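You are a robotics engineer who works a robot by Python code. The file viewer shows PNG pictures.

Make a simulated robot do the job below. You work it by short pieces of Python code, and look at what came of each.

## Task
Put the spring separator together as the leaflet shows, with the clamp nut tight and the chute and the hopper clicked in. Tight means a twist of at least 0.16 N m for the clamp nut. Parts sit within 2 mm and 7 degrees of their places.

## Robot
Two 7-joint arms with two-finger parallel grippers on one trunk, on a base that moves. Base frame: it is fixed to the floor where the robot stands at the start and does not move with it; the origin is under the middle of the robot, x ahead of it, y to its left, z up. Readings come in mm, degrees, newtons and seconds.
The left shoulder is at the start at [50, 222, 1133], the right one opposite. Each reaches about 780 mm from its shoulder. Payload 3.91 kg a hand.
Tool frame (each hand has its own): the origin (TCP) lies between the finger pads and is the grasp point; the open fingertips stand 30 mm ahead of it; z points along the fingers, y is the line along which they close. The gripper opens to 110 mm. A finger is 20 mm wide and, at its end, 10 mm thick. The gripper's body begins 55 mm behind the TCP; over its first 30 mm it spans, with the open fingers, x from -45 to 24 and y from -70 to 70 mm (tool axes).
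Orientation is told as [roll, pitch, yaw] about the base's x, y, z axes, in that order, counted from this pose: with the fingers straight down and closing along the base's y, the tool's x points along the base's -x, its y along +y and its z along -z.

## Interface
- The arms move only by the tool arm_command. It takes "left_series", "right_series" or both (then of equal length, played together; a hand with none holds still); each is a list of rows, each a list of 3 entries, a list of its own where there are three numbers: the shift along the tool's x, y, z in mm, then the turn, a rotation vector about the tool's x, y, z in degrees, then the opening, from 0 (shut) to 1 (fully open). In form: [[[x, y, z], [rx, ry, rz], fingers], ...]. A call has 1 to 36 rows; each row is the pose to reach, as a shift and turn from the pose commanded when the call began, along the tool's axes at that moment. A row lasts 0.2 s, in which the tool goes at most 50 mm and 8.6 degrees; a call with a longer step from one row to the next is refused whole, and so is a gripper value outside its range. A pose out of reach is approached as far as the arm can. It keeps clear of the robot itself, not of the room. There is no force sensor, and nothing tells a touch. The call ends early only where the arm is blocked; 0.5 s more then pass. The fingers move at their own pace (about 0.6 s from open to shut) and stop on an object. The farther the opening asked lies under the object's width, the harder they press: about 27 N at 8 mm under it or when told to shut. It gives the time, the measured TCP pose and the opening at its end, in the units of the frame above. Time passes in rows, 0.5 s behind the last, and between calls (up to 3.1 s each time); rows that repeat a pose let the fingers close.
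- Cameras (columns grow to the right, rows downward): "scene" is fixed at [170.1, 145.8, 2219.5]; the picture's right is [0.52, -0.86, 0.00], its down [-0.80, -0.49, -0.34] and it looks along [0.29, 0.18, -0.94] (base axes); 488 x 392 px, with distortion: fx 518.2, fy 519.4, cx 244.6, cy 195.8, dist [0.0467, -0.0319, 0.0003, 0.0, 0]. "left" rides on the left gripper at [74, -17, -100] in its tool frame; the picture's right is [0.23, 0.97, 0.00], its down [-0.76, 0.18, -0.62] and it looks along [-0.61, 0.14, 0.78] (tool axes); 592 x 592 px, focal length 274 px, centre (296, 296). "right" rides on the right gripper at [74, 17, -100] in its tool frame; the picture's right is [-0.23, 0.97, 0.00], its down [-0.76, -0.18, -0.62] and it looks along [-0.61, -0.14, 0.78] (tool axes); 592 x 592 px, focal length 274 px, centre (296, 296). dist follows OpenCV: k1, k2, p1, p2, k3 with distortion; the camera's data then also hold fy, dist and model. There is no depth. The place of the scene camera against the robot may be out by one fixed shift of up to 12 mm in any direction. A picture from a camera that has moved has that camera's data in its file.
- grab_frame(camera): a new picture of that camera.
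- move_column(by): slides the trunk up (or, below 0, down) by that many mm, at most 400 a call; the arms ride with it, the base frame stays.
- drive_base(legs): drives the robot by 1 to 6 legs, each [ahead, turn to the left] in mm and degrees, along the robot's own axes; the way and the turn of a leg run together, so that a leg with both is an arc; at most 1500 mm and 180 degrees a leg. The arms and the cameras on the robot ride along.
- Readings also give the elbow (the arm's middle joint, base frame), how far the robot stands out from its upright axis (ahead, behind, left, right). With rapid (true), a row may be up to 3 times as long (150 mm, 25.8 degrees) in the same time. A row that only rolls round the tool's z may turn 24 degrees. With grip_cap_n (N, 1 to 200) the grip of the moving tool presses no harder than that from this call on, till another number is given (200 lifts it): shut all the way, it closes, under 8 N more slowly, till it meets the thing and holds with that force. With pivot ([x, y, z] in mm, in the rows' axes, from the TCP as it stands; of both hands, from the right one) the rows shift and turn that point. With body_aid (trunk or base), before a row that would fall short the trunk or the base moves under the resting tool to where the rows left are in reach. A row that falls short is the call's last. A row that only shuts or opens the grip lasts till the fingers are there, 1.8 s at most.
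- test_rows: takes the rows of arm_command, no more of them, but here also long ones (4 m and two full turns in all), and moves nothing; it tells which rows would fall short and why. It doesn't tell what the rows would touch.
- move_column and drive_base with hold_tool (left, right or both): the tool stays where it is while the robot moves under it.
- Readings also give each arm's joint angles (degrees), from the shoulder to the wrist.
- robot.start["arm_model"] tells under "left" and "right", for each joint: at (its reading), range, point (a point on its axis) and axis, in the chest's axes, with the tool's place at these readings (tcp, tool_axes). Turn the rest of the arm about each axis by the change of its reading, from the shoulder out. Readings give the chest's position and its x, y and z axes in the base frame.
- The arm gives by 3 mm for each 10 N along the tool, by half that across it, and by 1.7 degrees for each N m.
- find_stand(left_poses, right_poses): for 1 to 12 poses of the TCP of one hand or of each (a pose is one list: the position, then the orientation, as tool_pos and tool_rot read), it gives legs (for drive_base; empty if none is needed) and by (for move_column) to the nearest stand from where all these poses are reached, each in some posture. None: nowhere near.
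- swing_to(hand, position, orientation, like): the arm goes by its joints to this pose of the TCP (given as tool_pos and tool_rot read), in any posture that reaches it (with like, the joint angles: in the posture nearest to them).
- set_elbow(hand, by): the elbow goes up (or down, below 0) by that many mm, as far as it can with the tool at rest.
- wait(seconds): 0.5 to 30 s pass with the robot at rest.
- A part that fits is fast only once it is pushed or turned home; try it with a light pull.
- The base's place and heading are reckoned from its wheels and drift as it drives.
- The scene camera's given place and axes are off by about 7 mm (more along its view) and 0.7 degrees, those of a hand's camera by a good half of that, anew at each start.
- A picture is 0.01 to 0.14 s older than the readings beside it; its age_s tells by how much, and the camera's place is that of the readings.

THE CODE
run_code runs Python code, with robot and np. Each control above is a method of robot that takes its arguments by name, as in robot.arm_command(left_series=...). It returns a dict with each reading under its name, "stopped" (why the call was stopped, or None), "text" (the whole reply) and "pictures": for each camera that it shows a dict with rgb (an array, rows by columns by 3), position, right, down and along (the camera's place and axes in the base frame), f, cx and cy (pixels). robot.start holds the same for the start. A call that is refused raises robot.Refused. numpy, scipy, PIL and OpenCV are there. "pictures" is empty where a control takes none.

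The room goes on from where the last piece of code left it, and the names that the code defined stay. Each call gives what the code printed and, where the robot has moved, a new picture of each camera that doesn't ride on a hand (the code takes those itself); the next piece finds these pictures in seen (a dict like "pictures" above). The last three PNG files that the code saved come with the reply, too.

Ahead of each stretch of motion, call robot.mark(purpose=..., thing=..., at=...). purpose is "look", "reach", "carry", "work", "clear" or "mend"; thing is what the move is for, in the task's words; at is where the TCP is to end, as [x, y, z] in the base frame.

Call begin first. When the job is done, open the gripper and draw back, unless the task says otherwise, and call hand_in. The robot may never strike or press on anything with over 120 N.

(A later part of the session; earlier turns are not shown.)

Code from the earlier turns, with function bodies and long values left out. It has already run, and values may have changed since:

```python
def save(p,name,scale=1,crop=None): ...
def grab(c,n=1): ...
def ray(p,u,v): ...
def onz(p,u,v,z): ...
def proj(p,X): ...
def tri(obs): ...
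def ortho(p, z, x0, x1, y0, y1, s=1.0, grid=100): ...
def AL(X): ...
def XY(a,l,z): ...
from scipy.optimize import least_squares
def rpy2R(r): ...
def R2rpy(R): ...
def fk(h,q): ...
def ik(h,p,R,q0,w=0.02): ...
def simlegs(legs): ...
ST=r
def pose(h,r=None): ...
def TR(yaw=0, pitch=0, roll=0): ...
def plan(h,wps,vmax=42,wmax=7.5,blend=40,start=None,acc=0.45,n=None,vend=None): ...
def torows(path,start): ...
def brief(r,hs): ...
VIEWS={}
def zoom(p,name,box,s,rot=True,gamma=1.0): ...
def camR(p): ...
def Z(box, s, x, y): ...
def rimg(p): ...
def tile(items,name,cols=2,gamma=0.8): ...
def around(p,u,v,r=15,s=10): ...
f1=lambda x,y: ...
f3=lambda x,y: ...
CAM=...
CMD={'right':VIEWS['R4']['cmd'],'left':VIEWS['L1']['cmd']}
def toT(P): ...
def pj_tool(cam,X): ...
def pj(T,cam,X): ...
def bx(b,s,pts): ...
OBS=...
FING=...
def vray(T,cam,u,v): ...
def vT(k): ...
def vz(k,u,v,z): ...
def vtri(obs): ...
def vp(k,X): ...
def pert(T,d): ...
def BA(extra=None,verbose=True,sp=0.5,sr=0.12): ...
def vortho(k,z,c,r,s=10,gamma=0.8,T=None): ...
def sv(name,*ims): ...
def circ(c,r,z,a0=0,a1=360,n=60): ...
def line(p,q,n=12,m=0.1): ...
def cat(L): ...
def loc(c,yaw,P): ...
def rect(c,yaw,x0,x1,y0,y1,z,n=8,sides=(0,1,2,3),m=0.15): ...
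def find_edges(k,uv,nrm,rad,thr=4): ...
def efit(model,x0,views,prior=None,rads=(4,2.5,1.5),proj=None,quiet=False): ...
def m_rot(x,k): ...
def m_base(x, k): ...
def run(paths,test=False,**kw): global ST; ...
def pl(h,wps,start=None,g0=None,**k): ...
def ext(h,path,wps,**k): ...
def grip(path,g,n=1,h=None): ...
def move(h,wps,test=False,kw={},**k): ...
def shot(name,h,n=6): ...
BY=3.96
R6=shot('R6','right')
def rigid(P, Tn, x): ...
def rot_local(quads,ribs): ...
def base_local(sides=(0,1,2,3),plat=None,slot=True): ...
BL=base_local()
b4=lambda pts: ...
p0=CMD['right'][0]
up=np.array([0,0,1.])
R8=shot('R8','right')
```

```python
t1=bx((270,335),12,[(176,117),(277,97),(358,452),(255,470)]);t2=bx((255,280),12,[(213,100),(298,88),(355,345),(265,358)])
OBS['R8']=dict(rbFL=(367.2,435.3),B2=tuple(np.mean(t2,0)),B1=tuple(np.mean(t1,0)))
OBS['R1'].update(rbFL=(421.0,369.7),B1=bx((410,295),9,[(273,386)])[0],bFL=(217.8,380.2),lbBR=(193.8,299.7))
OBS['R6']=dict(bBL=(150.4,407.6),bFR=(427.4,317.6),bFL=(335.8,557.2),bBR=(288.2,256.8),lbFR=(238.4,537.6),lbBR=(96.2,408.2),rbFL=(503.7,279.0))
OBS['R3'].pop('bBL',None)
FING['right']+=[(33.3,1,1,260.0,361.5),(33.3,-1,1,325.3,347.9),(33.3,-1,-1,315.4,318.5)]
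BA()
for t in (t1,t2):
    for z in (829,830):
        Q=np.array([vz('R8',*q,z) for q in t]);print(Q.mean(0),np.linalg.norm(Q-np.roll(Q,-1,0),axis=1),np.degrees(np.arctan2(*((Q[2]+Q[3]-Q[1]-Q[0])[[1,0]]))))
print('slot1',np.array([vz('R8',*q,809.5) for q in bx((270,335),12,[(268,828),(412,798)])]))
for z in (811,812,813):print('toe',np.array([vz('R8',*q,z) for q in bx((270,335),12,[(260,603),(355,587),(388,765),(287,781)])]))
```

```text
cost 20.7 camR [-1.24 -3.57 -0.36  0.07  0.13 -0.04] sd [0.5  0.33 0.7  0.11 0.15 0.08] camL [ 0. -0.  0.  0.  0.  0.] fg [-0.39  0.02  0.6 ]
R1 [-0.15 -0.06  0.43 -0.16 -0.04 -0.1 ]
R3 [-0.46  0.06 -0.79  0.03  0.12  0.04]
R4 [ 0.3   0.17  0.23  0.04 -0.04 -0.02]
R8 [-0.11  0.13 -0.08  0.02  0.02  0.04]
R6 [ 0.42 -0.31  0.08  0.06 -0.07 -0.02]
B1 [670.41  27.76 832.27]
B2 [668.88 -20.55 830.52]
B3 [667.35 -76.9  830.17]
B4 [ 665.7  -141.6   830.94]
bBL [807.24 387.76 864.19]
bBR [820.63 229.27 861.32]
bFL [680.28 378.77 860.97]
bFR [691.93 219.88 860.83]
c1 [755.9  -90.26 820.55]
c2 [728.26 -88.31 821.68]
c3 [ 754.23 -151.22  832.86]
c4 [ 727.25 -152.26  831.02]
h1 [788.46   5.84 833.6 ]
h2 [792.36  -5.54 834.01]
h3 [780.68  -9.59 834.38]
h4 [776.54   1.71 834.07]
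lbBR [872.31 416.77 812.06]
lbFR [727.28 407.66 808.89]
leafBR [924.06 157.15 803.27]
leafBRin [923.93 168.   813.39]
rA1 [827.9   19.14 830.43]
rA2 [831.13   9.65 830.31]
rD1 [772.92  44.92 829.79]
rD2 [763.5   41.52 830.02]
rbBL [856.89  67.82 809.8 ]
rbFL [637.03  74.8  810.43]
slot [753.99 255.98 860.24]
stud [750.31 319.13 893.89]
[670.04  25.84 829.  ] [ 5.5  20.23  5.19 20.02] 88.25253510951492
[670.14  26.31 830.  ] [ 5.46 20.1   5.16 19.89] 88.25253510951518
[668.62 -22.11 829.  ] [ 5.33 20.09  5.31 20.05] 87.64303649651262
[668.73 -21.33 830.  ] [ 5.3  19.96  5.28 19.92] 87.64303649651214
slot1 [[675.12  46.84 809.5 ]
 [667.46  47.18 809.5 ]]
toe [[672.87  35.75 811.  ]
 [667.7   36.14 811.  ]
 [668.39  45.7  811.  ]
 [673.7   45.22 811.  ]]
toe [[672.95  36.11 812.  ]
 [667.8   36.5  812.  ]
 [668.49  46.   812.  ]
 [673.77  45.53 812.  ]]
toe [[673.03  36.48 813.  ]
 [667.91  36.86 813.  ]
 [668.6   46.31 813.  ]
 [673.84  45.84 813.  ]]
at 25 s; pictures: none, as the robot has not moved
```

```python
def cmd_for(k,P):
    """table-frame point measured in view k -> command position (carry over that view's pose offset)"""
    return XY(*(np.array(P,float)-(vT(k)[0]-toT(VIEWS[k]['cmd'])[0])))
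g=cmd_for('R8',[670.15,26.3,844])
robot.mark(purpose='reach',thing='blade 1',at=g.tolist())
path=pl('right',[(g+18*up,TR(-91.7),0.2),(g,None,0.18,15)])
run({'right':grip(path,0,2)})
R9=shot('R9','right')
SP=np.array([749.7,319.0])
tgt=loc(SP,BY-90,[36.7,0,0])[:2];print(tgt)
if 2<ST['right_gripper_width']<7:
    robot.mark(purpose='carry',thing='blade 1',at=XY(*tgt,915).tolist())
    move('right',[(g+25*up,None,0,18),(g+95*up,None,0),(XY(tgt[0]-3,tgt[1]-25,950),TR(BY-90),0),(XY(*tgt,932),None,0,20)],blend=40)
    R10=shot('R10','right');tile([(R10,(100,230,500,592),3),(R9,(230,280,350,400),6)],'a.png')
```

```text
right cmd [670.26  26.17 844.08] yaw -91.7 read-cmd [ 0.09  0.17 -0.28] fk-cmd [ 0.39 -0.56  0.09] rot [-0.2  -0.09 -0.2 ] w 5.3 q [82.4, 50.2, -99.5, 104.2, -98.9, 76.6, -34.6]
5 rows t 26.4 stopped None chest z 1135.3
[752.23 282.39]
right cmd [752.23 282.39 932.  ] yaw -86.0 read-cmd [-0.65  0.29 -0.6 ] fk-cmd [-0.38 -0.2  -0.88] rot [ 0.21 -0.09 -0.16] w 5.3 q [91.0, 0.8, -93.6, 62.7, -87.5, 87.0, -34.0]
12 rows t 29.2 stopped None chest z 1130.0
at 29 s; pictures: scene
```

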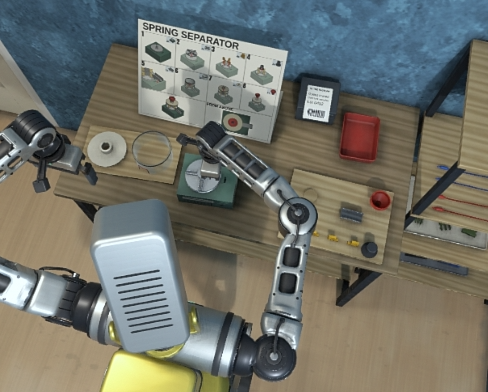

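```python
tile([(R10,(150,230,430,560),3),(R10,(250,310,340,410),10)],'a.png')
tile([(R9,(230,280,350,400),6)],'b.png')
```

```text
at 29 s; pictures: a.png, b.png
```

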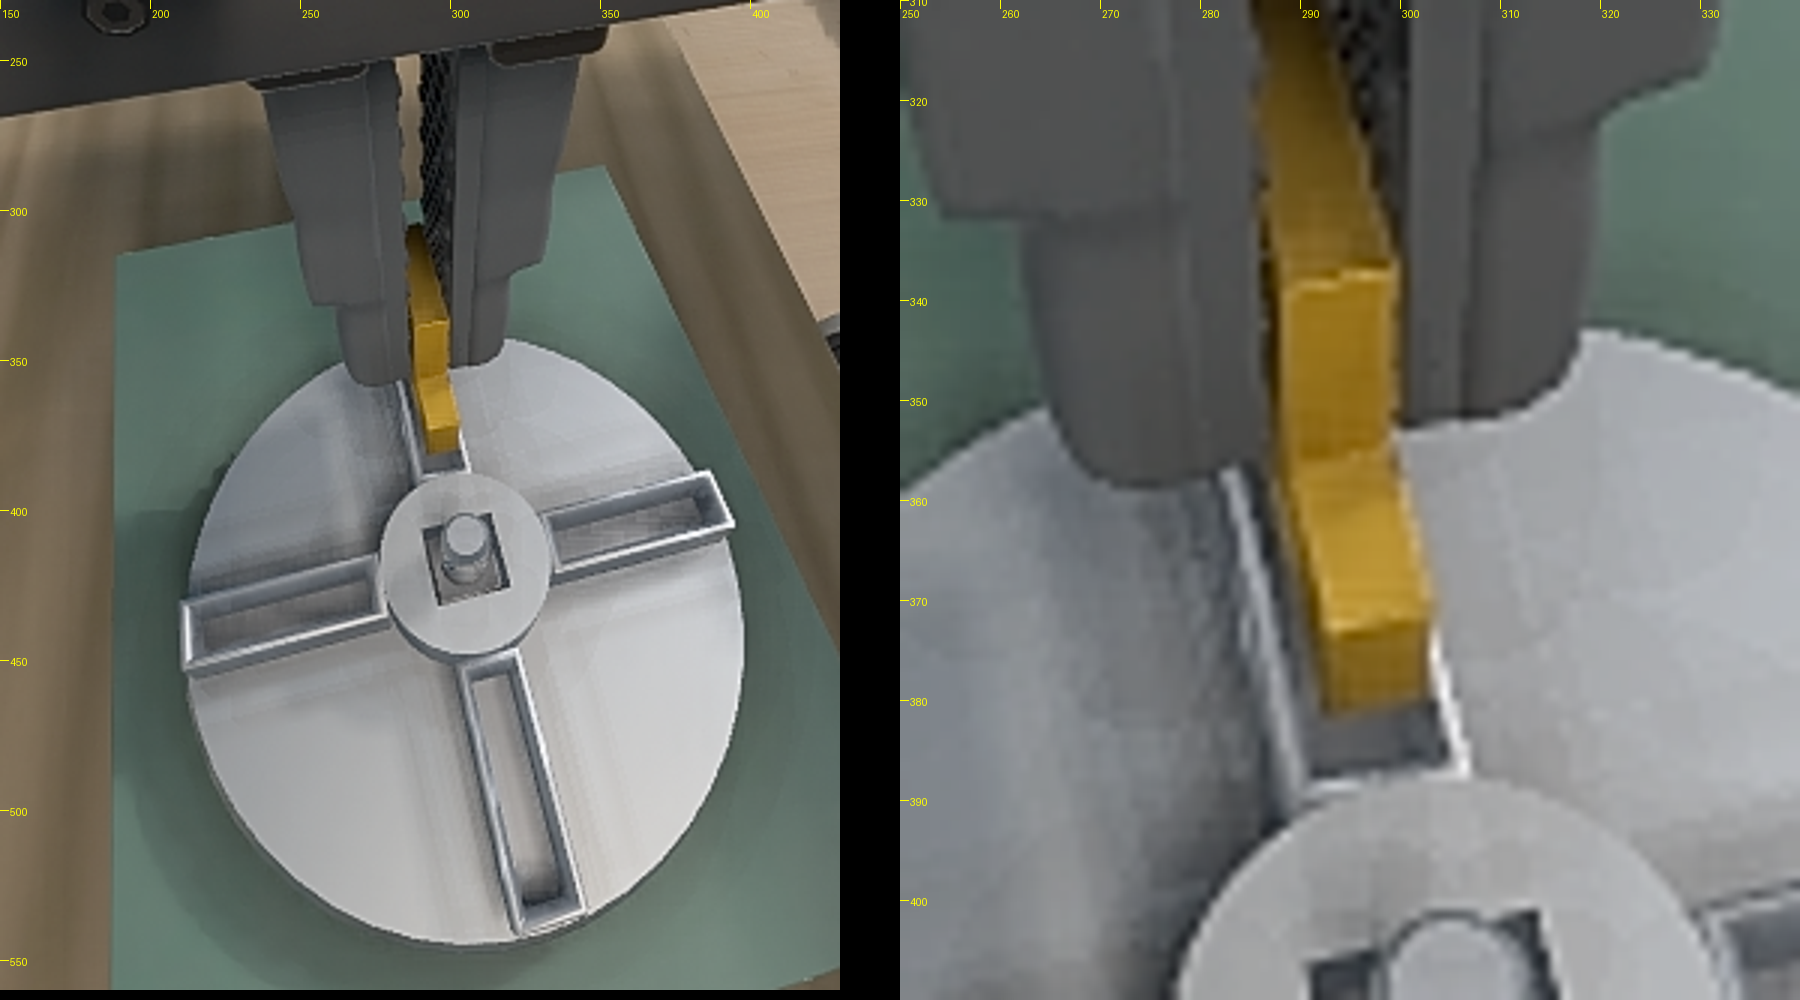

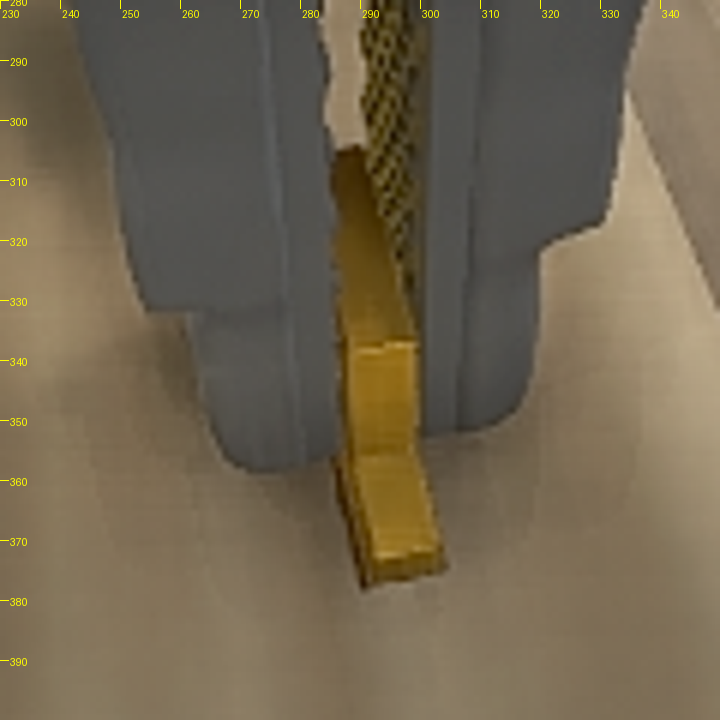

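```python
def tool_plane(h,u,v,ax,val):
    o,d=vray((np.zeros(3),np.eye(3)),CAM[h],u,v);return o+d*(val-o[ax])/d[ax]
for n,(u,v) in dict(topfar=(288.0,304.3),topnear=(293.8,337.6),toeroot=(294.2,356.2),toeend=(297.6,372.4),bottom=(297.6,380.8)).items(): print(n,tool_plane('right',u,v,1,0))
print([tool_plane('right',u,v,2,14) for u,v in [(288.2,338.8),(299.4,336.4)]],[tool_plane('right',u,v,2,44) for u,v in [(292.3,381.7),(302.8,379.8)]])
def rot_local2(quads=(0,1,2,3),hole=True):
    L=[circ((0,0),14.53,0,n=48)]+([rect((0,0),0,-6.22,6.22,-6.22,6.22,0,n=5)] if hole else [])
    L+=[circ((0,0),49.46,-12.07,90*i+14,90*i+76,20) for i in quads]
    return cat(L)
RL2=rot_local2()
def fit_rotor(k,x0=None):
    x=efit(lambda x,k:rigid(*RL2,x),x0 if x0 is not None else [*SP,883.1,0,0,BY],[k],prior=[3,3,1.5,.1,.1,2]);
    y=efit(lambda x,k:rigid(*BL,x),[x[0],x[1],x[2]-23.4,0,0,BY],[k],prior=[3,3,1,.1,.1,1])
    return x,y
x,y=fit_rotor('R10')
sv('a.png',vortho('R10',x[2]-3.6,x[:2],55,12))
```

```text
topfar [-0.41  0.   -0.55]
topnear [11.27  0.    9.67]
toeroot [11.81  0.   27.55]
toeend [19.4  -0.   30.41]
bottom [19.68  0.   40.78]
[array([ 8.89,  2.2 , 14.  ]), array([ 8.82, -3.28, 14.  ])] [array([18.31,  2.59, 44.  ]), array([18.57, -3.18, 44.  ])]
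fit [749.7  318.43 885.32  -0.08   0.06   4.23] sd [0.03 0.03 0.07 0.09 0.08 0.71] med px 0.08 n 139
fit [750.08 318.14 861.63  -0.13  -0.05   4.3 ] sd [0.06 0.04 0.08 0.09 0.1  0.04] med px 0.1 n 98
at 29 s; pictures: a.png
```

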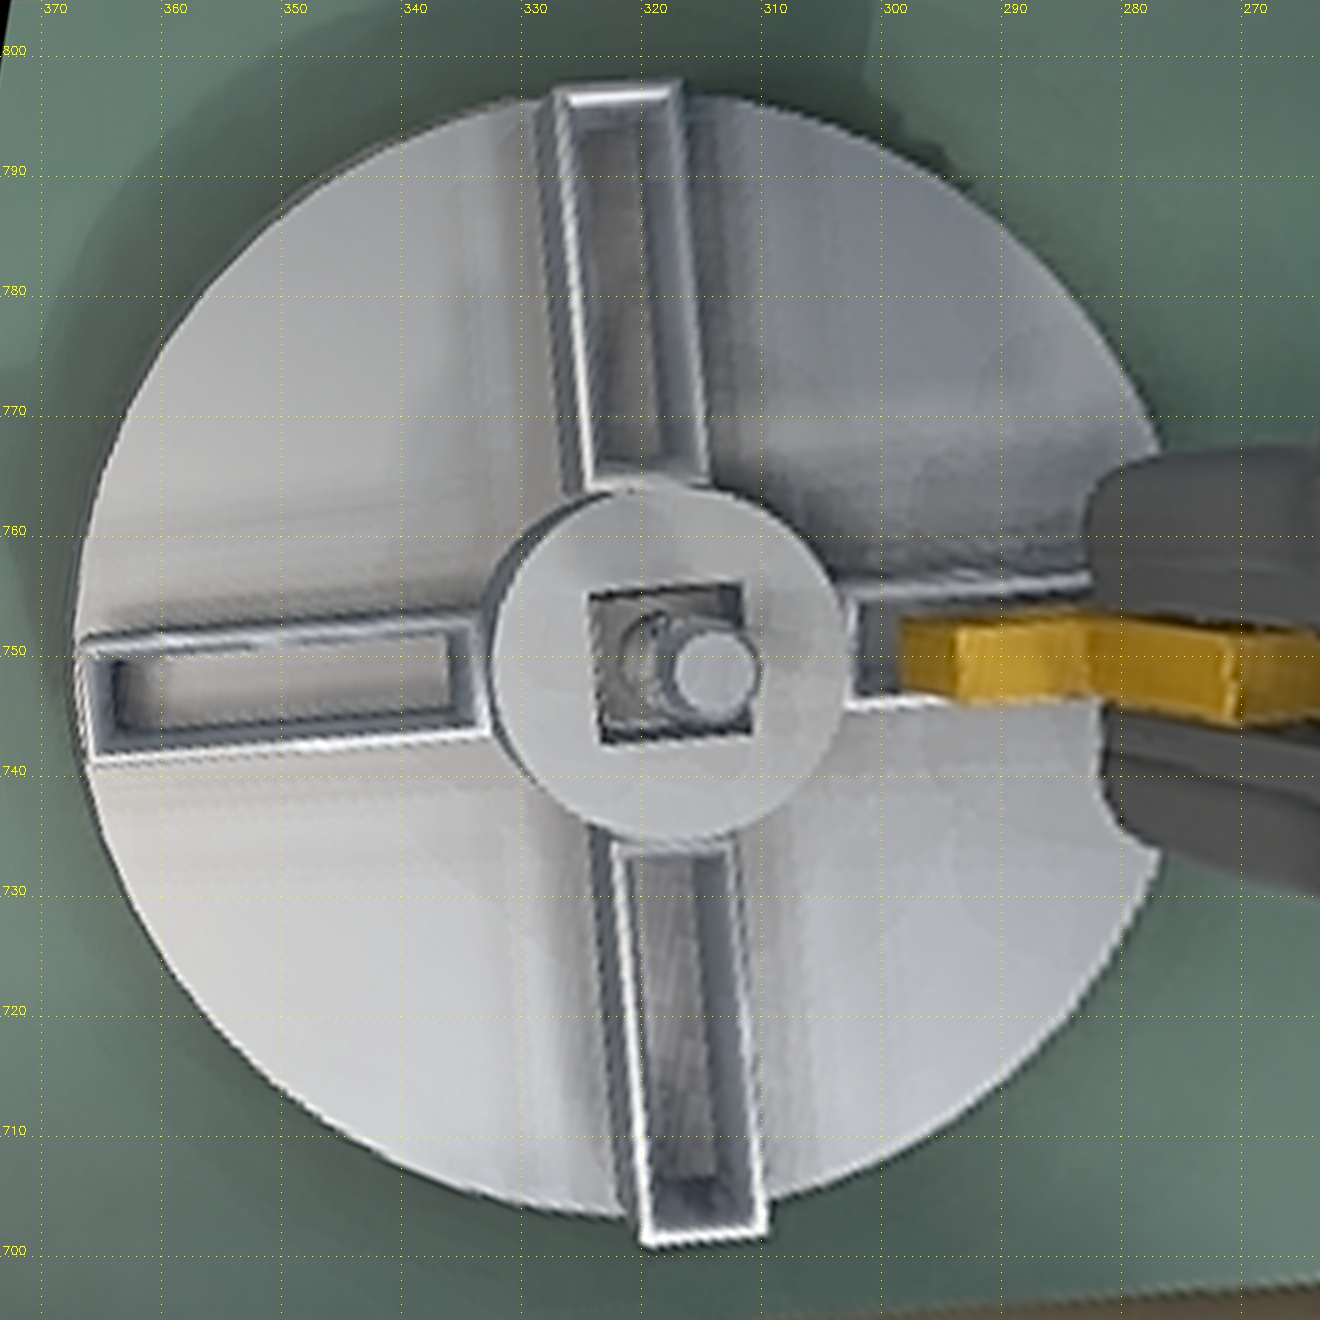

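```python
def blade_pts(Lb,Lt,t,zt,zo,zb):
    # local: +x towards toe, origin at the middle of the whole length
    x0=-(Lb+Lt)/2;x1=x0+Lb;x2=x1+Lt
    return dict(A=(x0,zt),B=(x1,zt),C=(x1,zo),D=(x2,zo),E=(x2,zb),G=(x0,810),H=(x2,810))
BO=[]
def add(k,i,pts):
    for (n,sd),q in pts: BO.append((k,i,n,sd,q))
# side +1 = local +y.  B1,B4: toe towards +l (local +y = -a);  B2,B3: toe towards -l (local +y = +a)
add('R4',3,zip([('B',-1),('A',-1),('A',1),('B',1),('D',-1),('C',-1),('C',1),('D',1)],b4([(663,729),(719,659),(756,686),(697,758),(558,796),(586,760),(617,787),(588,825)])))
add('R4',1,zip([('A',1),('B',1),('B',-1),('A',-1),('C',1)],b4([(190,1307),(278,1185),(321,1231),(223,1353),(222,1184)])))
add('R4',2,zip([('A',1),('B',1),('B',-1),('A',-1),('C',1)],b4([(441,998),(511,908),(549,944),(475,1035),(443,925)])))
add('R8',0,zip([('A',-1),('A',1),('B',1),('B',-1),('C',-1),('C',1),('D',1),('D',-1)],t1+bx((270,335),12,[(260,603),(355,587),(388,765),(287,781)])))
add('R8',1,zip([('B',1),('B',-1),('A',-1),('A',1)],t2))
add('R9',0,zip([('A',0),('B',-1),('B',1),('C',0),('D',0),('E',0)],[(288.0,304.3),(288.2,338.8),(299.4,336.4),(294.2,356.2),(297.6,372.4),(297.6,380.8)]))
def fb(x):
    P_=blade_pts(*x[:6]);r=[]
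    for k,i,n,sd,q in BO:
        c=x[6+3*i:9+3*i];X=loc(c[:2],c[2],[P_[n][0],sd*x[2]/2,P_[n][1]])
        if k=='R9': X=X+[x[18],x[19],0]
        r+=list(vp(k,X)[0]-q)
    return np.r_[np.array(r)/0.3,x[18]/0.5,x[19]/0.3]
s=least_squares(fb,[19.5,9.5,5.3,830,812,800,670,31,88.4,668.7,-26,-91.6,667.3,-82,-91.6,665.7,-137,88.4,0,0],loss='soft_l1');print(s.x,np.sqrt(np.diag(np.linalg.inv(s.jac.T@s.jac))),s.cost)
XB=s.x.copy()
P_=blade_pts(*XB[:6]);T9=vT('R9')
for n in 'ABCDE': print(n,(loc(XB[6:8],XB[8],[P_[n][0],0,P_[n][1]])+[XB[18],XB[19],0]-T9[0])@T9[1])
```

```text
[  19.8     9.58    5.31  830.78  812.46  801.28  670.32   31.37   86.77  668.84  -25.51  -91.18  667.42  -81.62  -91.43  665.79 -137.01   88.85
   -0.54   -0.93] [0.12 0.15 0.07 0.39 0.5  0.76 0.13 0.2  0.56 0.15 0.23 0.42 0.16 0.29 0.49 0.15 0.4  0.39 0.12 0.14] 38.02446757012988
A [-10.43  -1.    13.3 ]
B [ 9.36 -0.47 13.3 ]
C [ 9.36 -0.47 31.62]
D [18.93 -0.22 31.62]
E [18.93 -0.22 42.8 ]
at 29 s; pictures: none, as the robot has not moved
```

```python
t=loc(x[:2],4.15-90,[35.45,0.45,0]);print(t)
move('right',[(XY(t[0],t[1],928),TR(4.15-90),0,6),(XY(t[0],t[1],915.3),None,0,6)],blend=1.5)
R11=shot('R11','right');x11,y11=fit_rotor('R11',x)
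tile([(R11,(150,230,430,560),3),(R11,(250,310,340,410),10)],'a.png')
```

```text
[752.71 283.1    0.  ]
right cmd [752.71 283.1  915.3 ] yaw -85.8 read-cmd [ 0.53 -0.84  4.8 ] fk-cmd [ 0.44 -0.69  4.48] rot [ 0.43 -0.37 -0.25] w 5.3 q [89.9, 0.7, -94.1, 62.3, -88.1, 85.8, -34.4]
4 rows t 30.3 stopped None chest z 1129.1
fit [749.09 319.06 878.93   0.36   0.22   4.23] sd [0.03 0.03 0.06 0.09 0.09 0.64] med px 0.09 n 142
fit [749.33 318.84 855.16  -0.38  -0.02   4.39] sd [0.05 0.04 0.07 0.08 0.08 0.04] med px 0.08 n 93
at 30 s; pictures: scene, a.png
```

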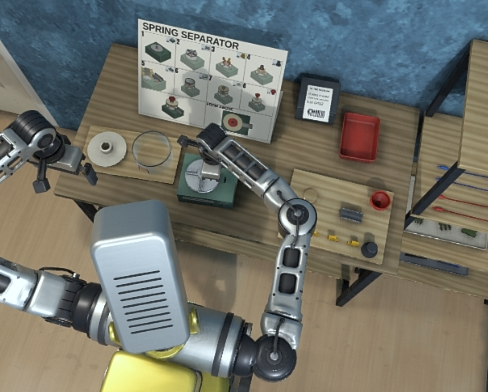

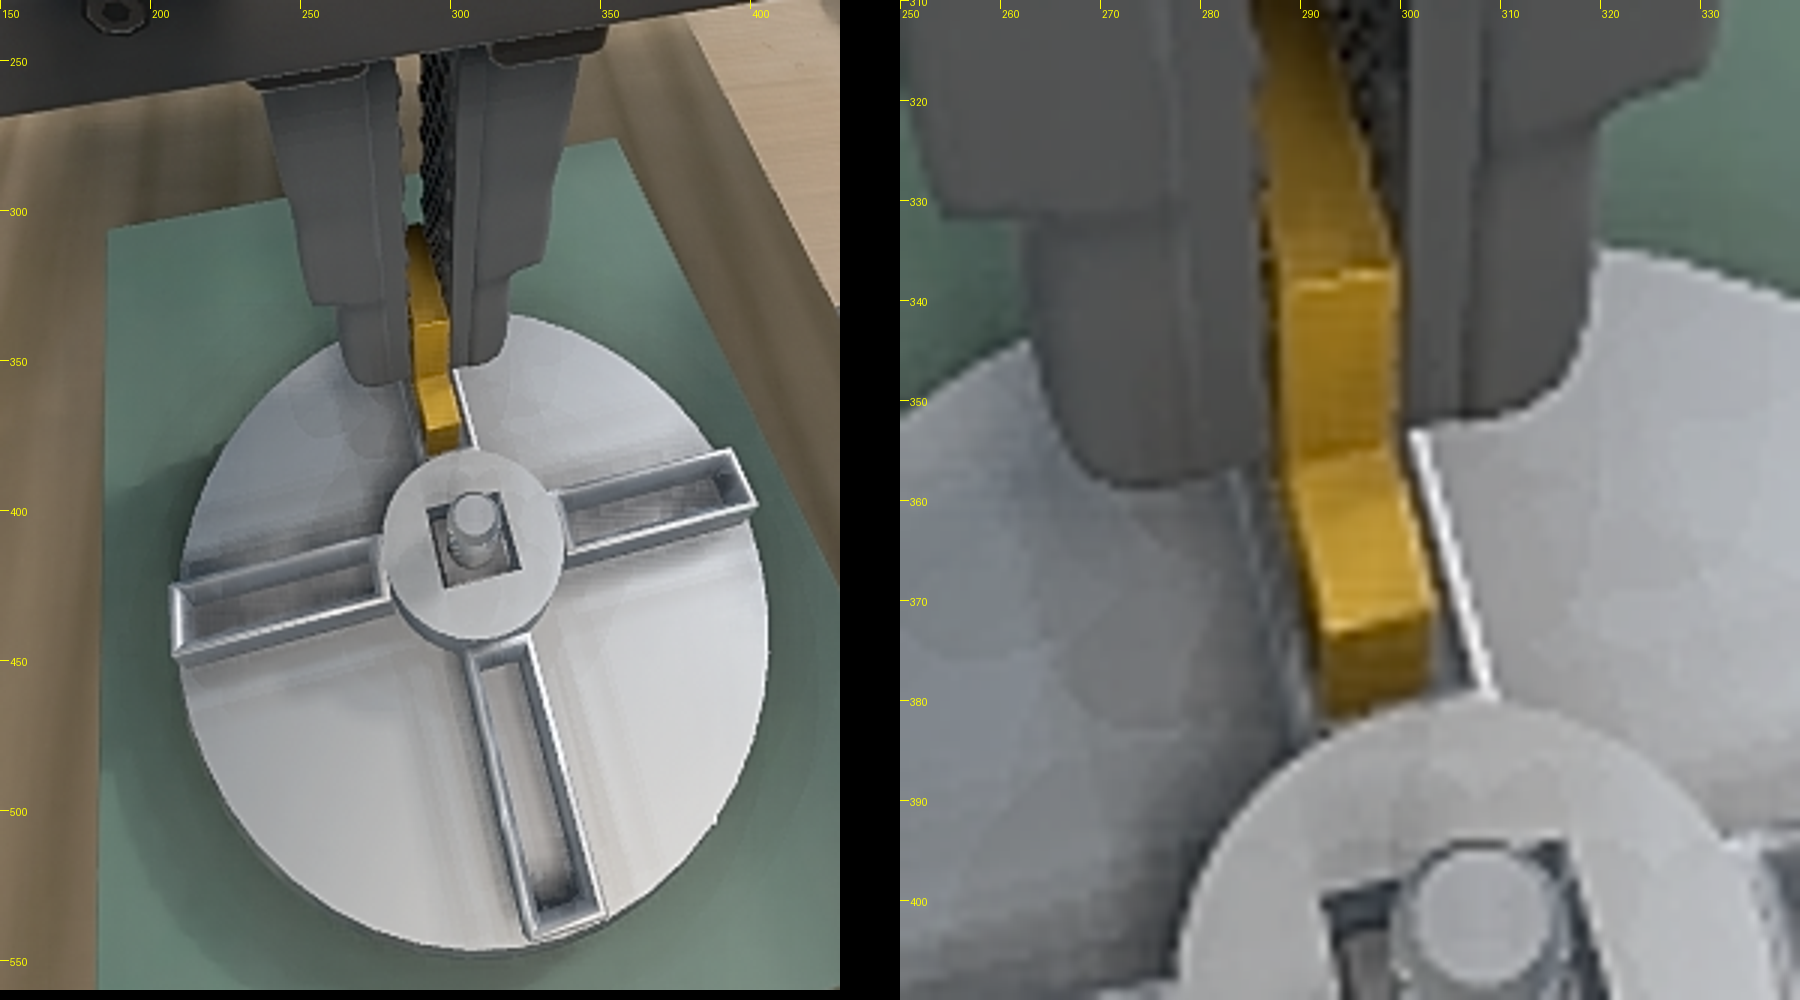

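```python
robot.mark(purpose='work',thing='blade 1',at=XY(751.9,283.8,915.3).tolist())
Rb=CMD['right'][1]
run({'right':[(XY(752.2,283.55,920),Rb,0),(XY(751.9,283.8,920),Rb,0),(XY(751.9,283.8,917.5),Rb,0),(XY(751.9,283.8,915.0),Rb,0)]})
R12=shot('R12','right');x12,y12=fit_rotor('R12',x11+[0,0,3,-.36,-.22,0])
tile([(R12,(150,230,430,560),3,[(vp('R12',rigid(*RL2,x12)[0]),'red')]),(R12,(250,310,340,410),10)],'a.png')
```

```text
right cmd [751.9 283.8 915. ] yaw -85.8 read-cmd [-0.65 -1.86  1.1 ] fk-cmd [ 0.05 -1.09  0.69] rot [-0.31  0.08 -0.05] w 5.3 q [89.7, 0.1, -94.6, 61.8, -88.3, 86.2, -34.6]
4 rows t 31.6 stopped None chest z 1129.2
fit [749.07 320.14 883.44   0.41  -0.04   4.21] sd [0.03 0.03 0.05 0.08 0.07 0.68] med px 0.09 n 144
fit [749.5  320.08 859.75   0.37  -0.25   4.14] sd [0.08 0.05 0.08 0.09 0.15 0.04] med px 0.14 n 91
at 32 s; pictures: scene, a.png
```

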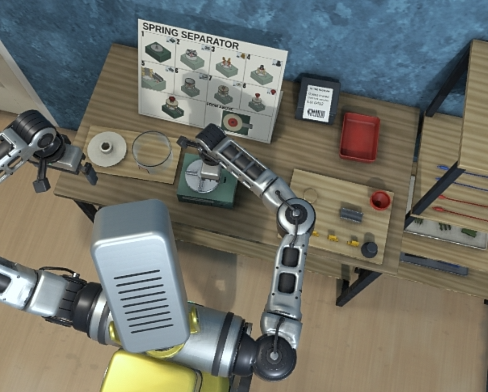

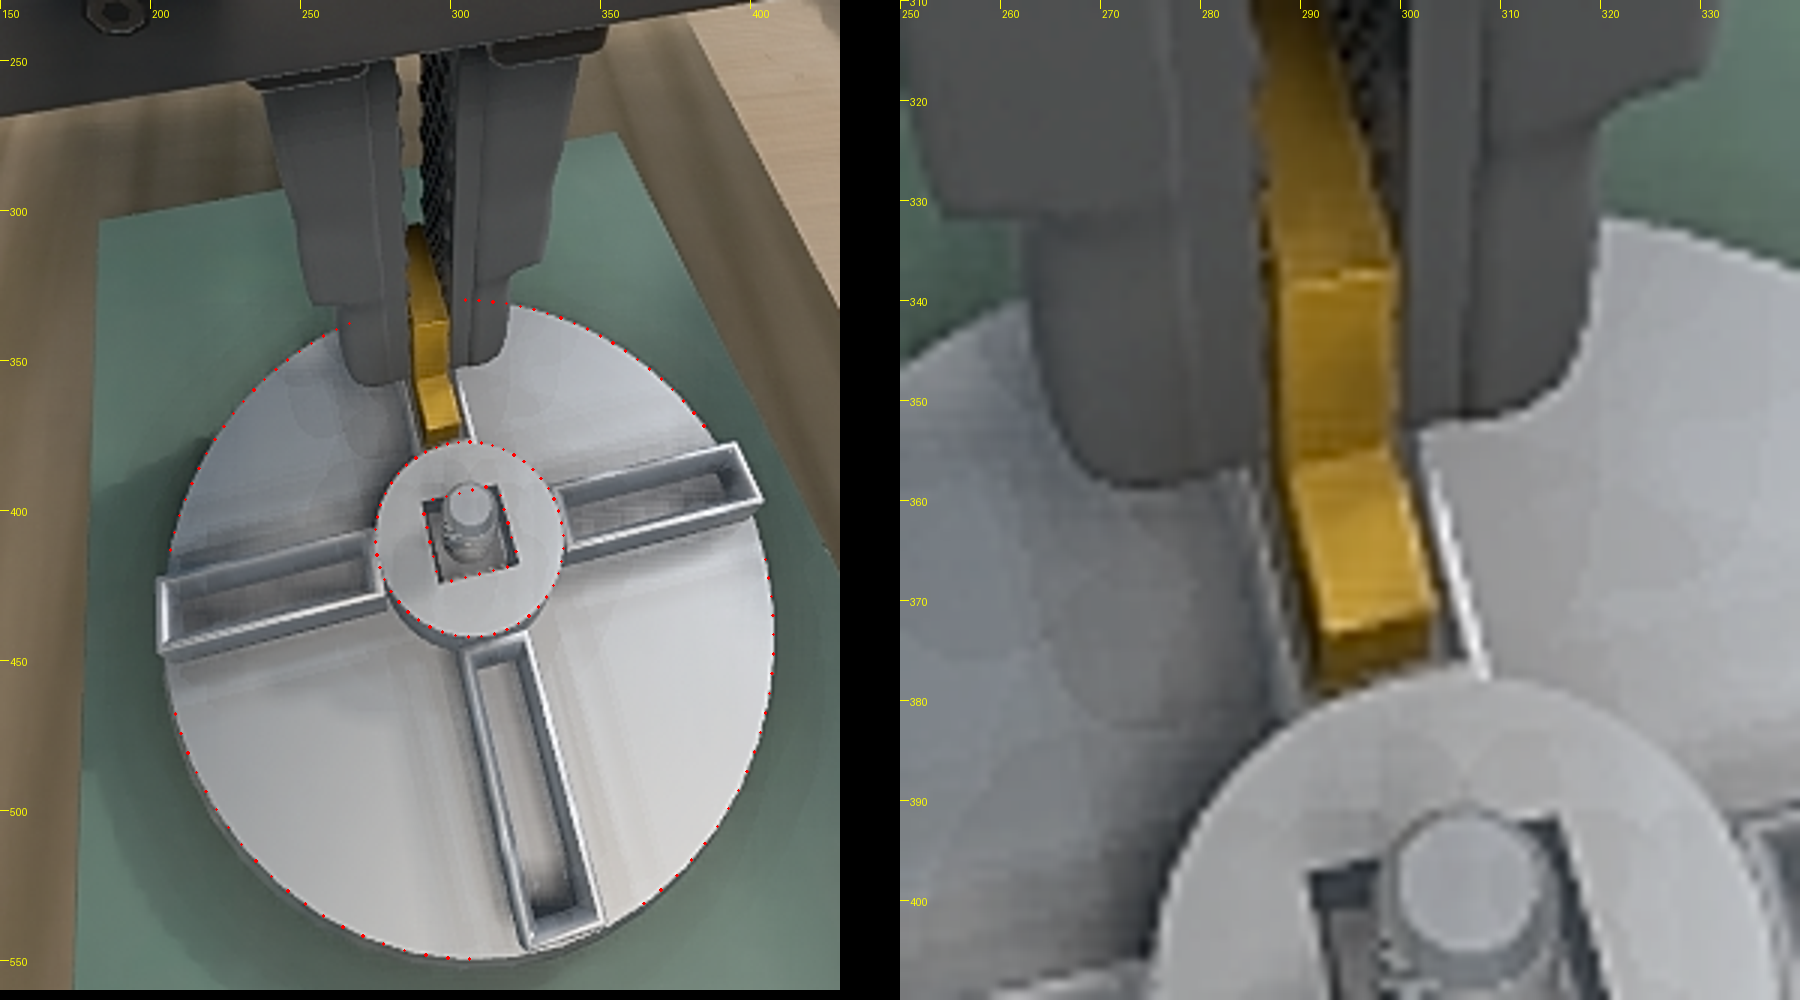

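```python
print('toe end r',np.linalg.norm(vz('R12',297.6,372.4,x12[2])[:2]-x12[:2]))
def release_to(g_open,lift,wps,dz0=0.5,**k):
    p0,R0_=CMD['right'];path=[(p0+dz0*up,R0_,g_open)]
    return ext('right',path,[(p0+lift*up,None,g_open)]+wps,**k)
def bl_body(i): c=XB[6+3*i:9+3*i];return loc(c[:2],c[2],[-4.8,0,0])[:2]
b=bl_body(1);g=XY(b[0],b[1],844)
robot.mark(purpose='clear',thing='blade 1',at=XY(751.9,283,950).tolist())
run({'right':[(CMD['right'][0]+[0,0,0.5]+XY(0,-0.8,0),CMD['right'][1],0.2)]});
robot.mark(purpose='reach',thing='blade 2',at=g.tolist())
path=pl('right',[(CMD['right'][0]+50*up,None,0.2),(g+75*up+XY(4,25,0),TR(-91.3),0.2),(g+20*up,None,0.2),(g,None,0.18,12)],blend=28)
run({'right':grip(path,0,2)})
R13=shot('R13','right')
tgt=loc(SP,BY+90,[36.5,0,0])[:2]
if 2<ST['right_gripper_width']<7:
    robot.mark(purpose='carry',thing='blade 2',at=XY(*tgt,915).tolist())
    move('right',[(g+25*up,None,0,18),(g+115*up,None,0),(XY(tgt[0],tgt[1]-12,966),TR(BY-90),0),(XY(*tgt,930),None,0,20)],blend=35)
    R14=shot('R14','right');tile([(R14,(150,230,430,560),3),(R14,(250,290,340,390),10)],'a.png');tile([(R13,(250,290,340,390),10)],'b.png')
```

```text
toe end r 17.513006472722395
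right cmd [751.9 283.  915.5] yaw -85.8 read-cmd [0.01 1.36 0.  ] fk-cmd [-0.37  0.67 -0.45] rot [0.09 0.21 0.05] w 22.1 q [89.5, 0.3, -94.4, 61.9, -88.1, 85.9, -34.7]
1 rows t 32.1 stopped None chest z 1129.3
right cmd [668.94 -20.71 844.  ] yaw -91.3 read-cmd [ 0.44 -0.56  0.9 ] fk-cmd [-0.84 -0.57 -0.04] rot [-0.1  0.1 -0.1] w 5.1 q [80.6, 56.8, -97.6, 103.1, -98.6, 76.4, -43.0]
15 rows t 35.7 stopped None chest z 1137.6
right cmd [747.18 355.41 930.  ] yaw -86.0 read-cmd [-0.31 -0.89  1.1 ] fk-cmd [-0.42 -1.45  1.06] rot [0.19 0.11 0.04] w 5.1 q [88.2, -14.4, -91.4, 45.6, -90.5, 87.9, -36.1]
16 rows t 39.4 stopped None chest z 1140.2
at 39 s; pictures: scene, a.png, b.png
```

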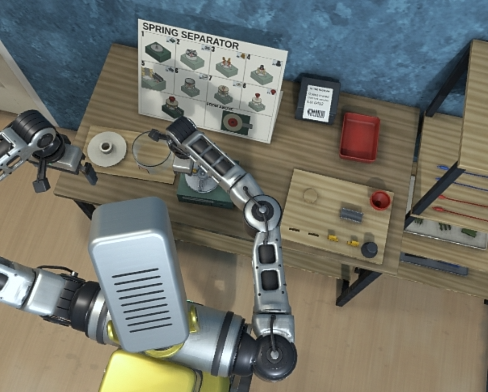

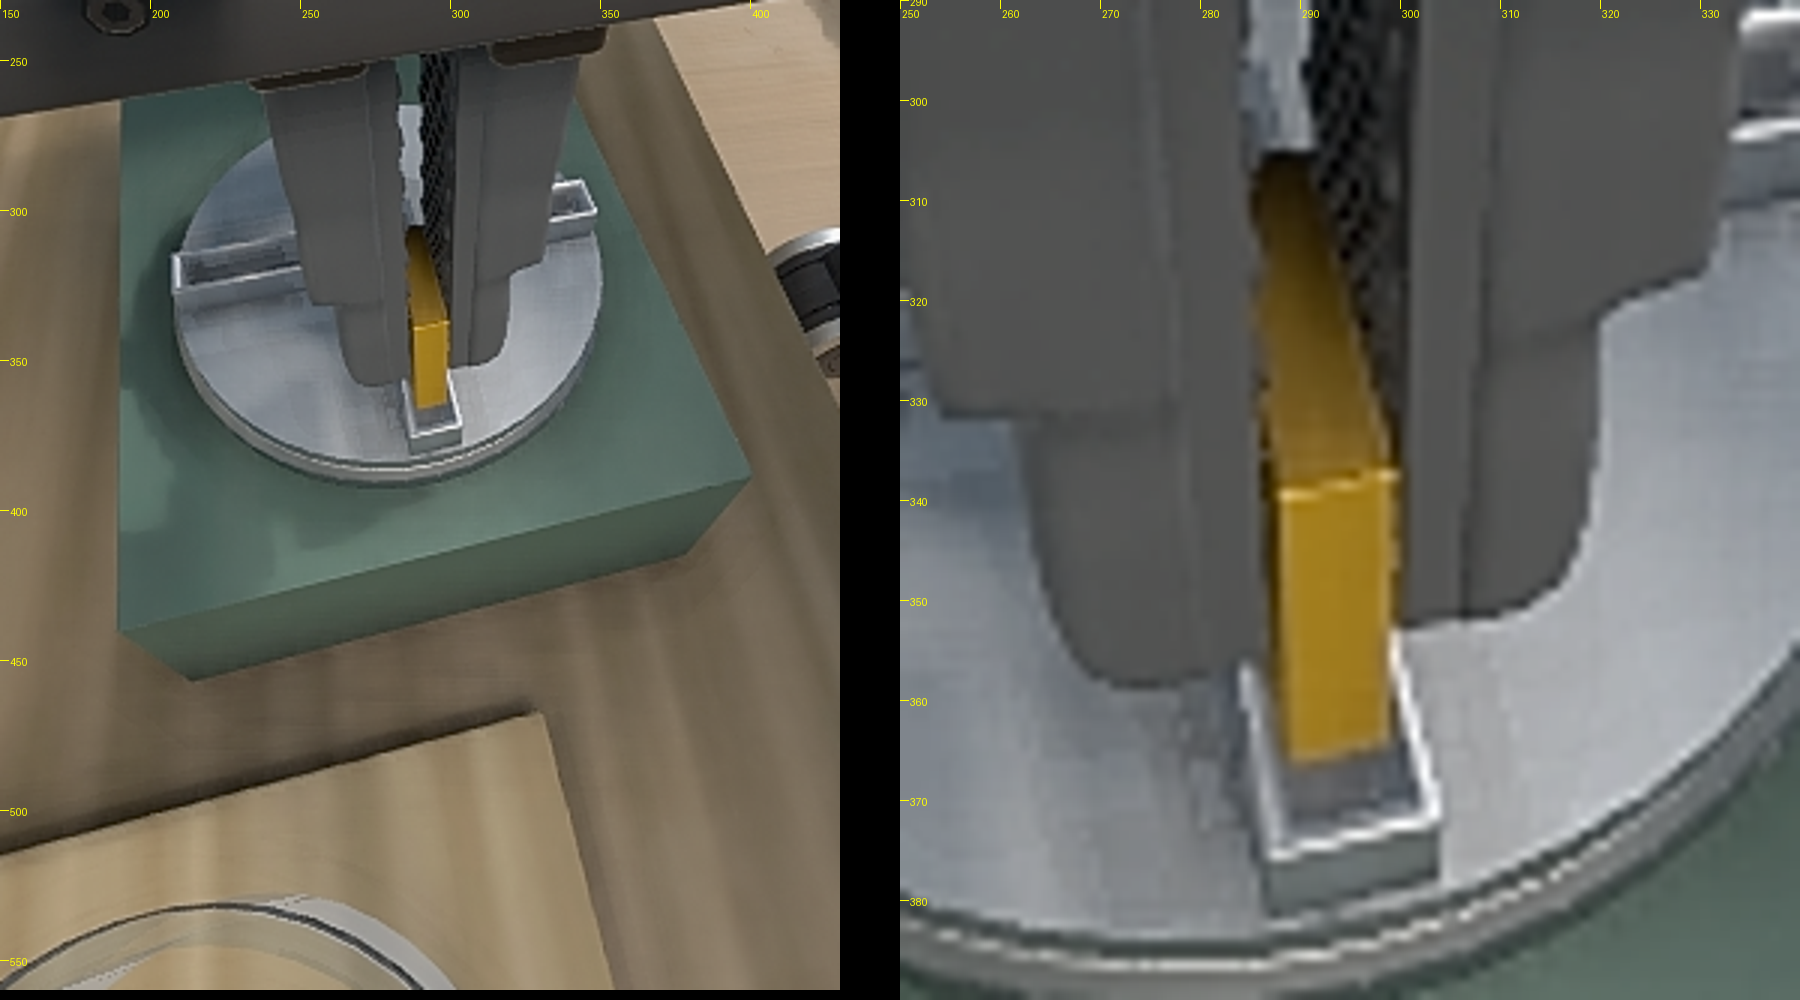

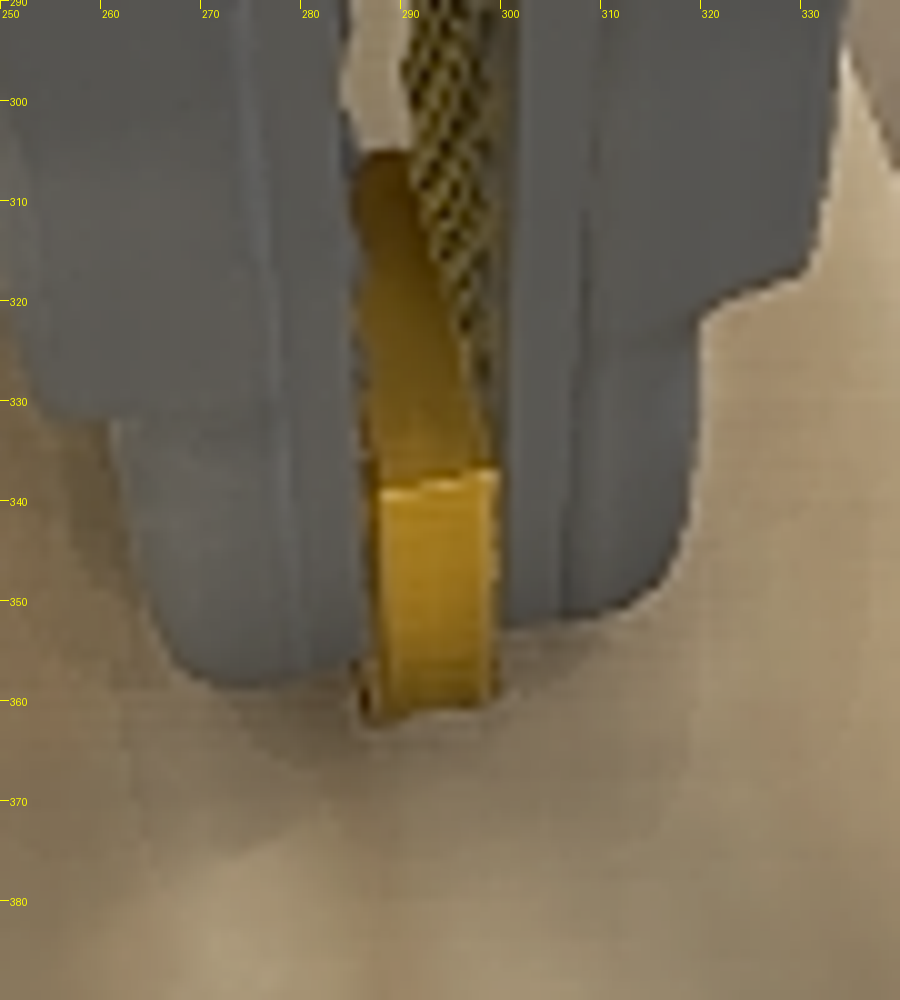

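```python
def fit_site(k,x0=None,quads=(0,1,2,3),hub=False):
    """rotor disc + housing outline together -> centre, hub-top z, yaw in this view's frame"""
    L=[circ((0,0),49.46,-12.07,90*i+14,90*i+76,25) for i in quads]+([circ((0,0),14.53,0,n=40)] if hub else [])
    Bp=BL[0]+[0.4,0,-23.7];M=cat(L+[(Bp,BL[1])])
    x=efit(lambda x,k:rigid(*M,x),x0 if x0 is not None else [*SP,883.4,0,0,4.15],[k],prior=[3,3,2,.15,.15,1]);return x,M
x,M=fit_site('R14')
xr_=efit(lambda x,k:rigid(*rot_local2(hole=False),x),x,['R14'],prior=[3,3,1,.1,.1,.1])
T=vT('R14')
for zb in (42.3,43.3): print('top',tool_plane('right',293.7,338.3,2,zb-29.5),'far',tool_plane('right',288.2,305.0,2,zb-29.5),'bot',tool_plane('right',294.0,365.6,2,zb))
ridge=[vz('R14',*q,x[2]-3.7) for q in [(287.4,375.8),(303.6,371.6)]];print([loc((0,0),-(x[5]+90),q-[x[0],x[1],0]) for q in ridge])
bw=T[0]+T[1]@tool_plane('right',294.0,365.6,2,42.8);print('blade outer bottom in slot frame',loc((0,0),-(x[5]+90),bw-[x[0],x[1],0]))
tile([(R14,(150,230,430,560),4,[(vp('R14',rigid(*M,x)[0]),'red')])],'a.png')
```

```text
fit [749.03 318.82 882.51  -0.11  -0.18   4.14] sd [0.06 0.05 0.09 0.11 0.09 0.07] med px 0.17 n 163
fit [748.97 318.99 882.55  -0.11  -0.17   4.14] sd [0.05 0.07 0.15 0.09 0.09 0.1 ] med px 0.08 n 79
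top [ 9.88 -0.25 12.8 ] far [-9.74 -1.8  12.8 ] bot [10.27 -0.18 42.3 ]
top [ 9.32 -0.37 13.8 ] far [-10.46  -1.94  13.8 ] bot [ 9.84 -0.28 43.3 ]
[array([ 48.2 ,  -4.87, 878.81]), array([ 47.88,   4.8 , 878.81])]
blade outer bottom in slot frame [ 46.69  -0.6  887.2 ]
at 39 s; pictures: a.png
```

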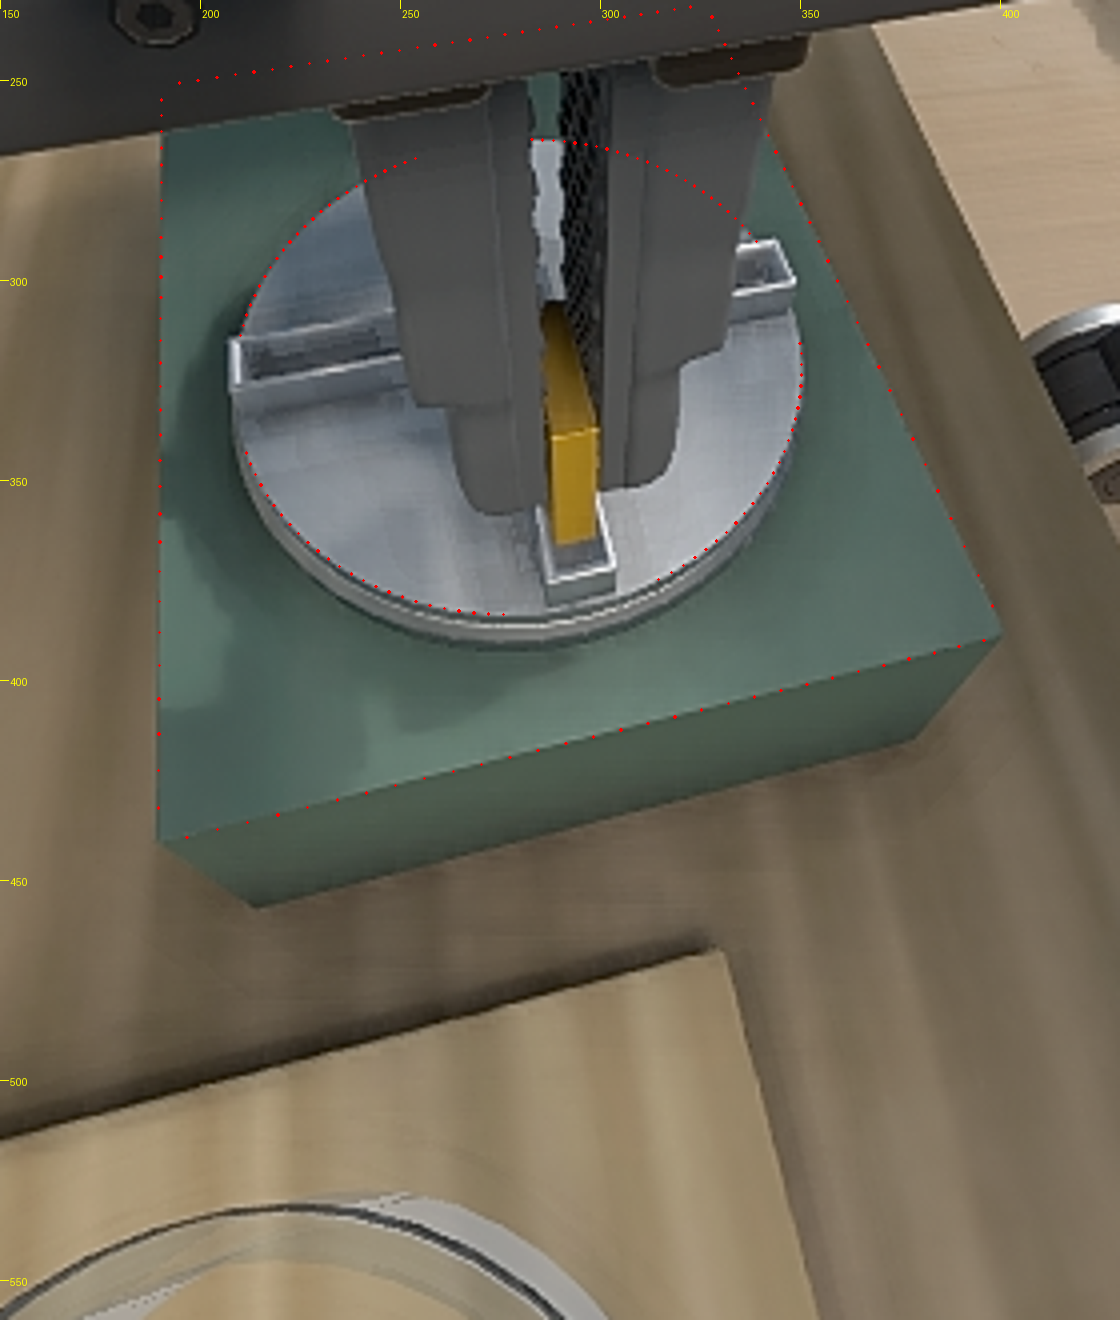

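```python
def lower(d,z,v=6,R=None,first=3):
    p=AL(CMD['right'][0]);a=XY(p[0]+d[0],p[1]+d[1],p[2]-first);b=XY(p[0]+d[0],p[1]+d[1],z)
    return move('right',[(a,R,0,v),(b,None,0,v)],blend=1.2)
lower((-0.56,-0.5),913.3)
R15=shot('R15','right');x15,M=fit_site('R15',x)
print('blade bottom above disc',913.3-42.8-(x15[2]-12.07))
bw=vT('R15')[0]+vT('R15')[1]@tool_plane('right',294.0,365.6,2,42.8);print(loc((0,0),-(x15[5]+90),bw-[x15[0],x15[1],0]))
tile([(R15,(150,230,430,560),3,[(vp('R15',rigid(*M,x15)[0]),'red')]),(R15,(250,290,340,390),10)],'a.png')
```

```text
right cmd [746.62 354.91 913.3 ] yaw -86.0 read-cmd [ 0.71 -0.96 -0.7 ] fk-cmd [ 0.18 -1.98  0.15] rot [0.19 0.11 0.04] w 5.1 q [86.4, -14.4, -92.4, 45.3, -91.3, 86.3, -36.3]
4 rows t 40.5 stopped None chest z 1140.2
fit [748.74 319.23 883.48  -0.17   0.16   4.05] sd [0.06 0.05 0.07 0.09 0.08 0.05] med px 0.18 n 163
blade bottom above disc -0.9094465243508694
[ 45.79  -0.18 870.5 ]
at 41 s; pictures: scene, a.png
```

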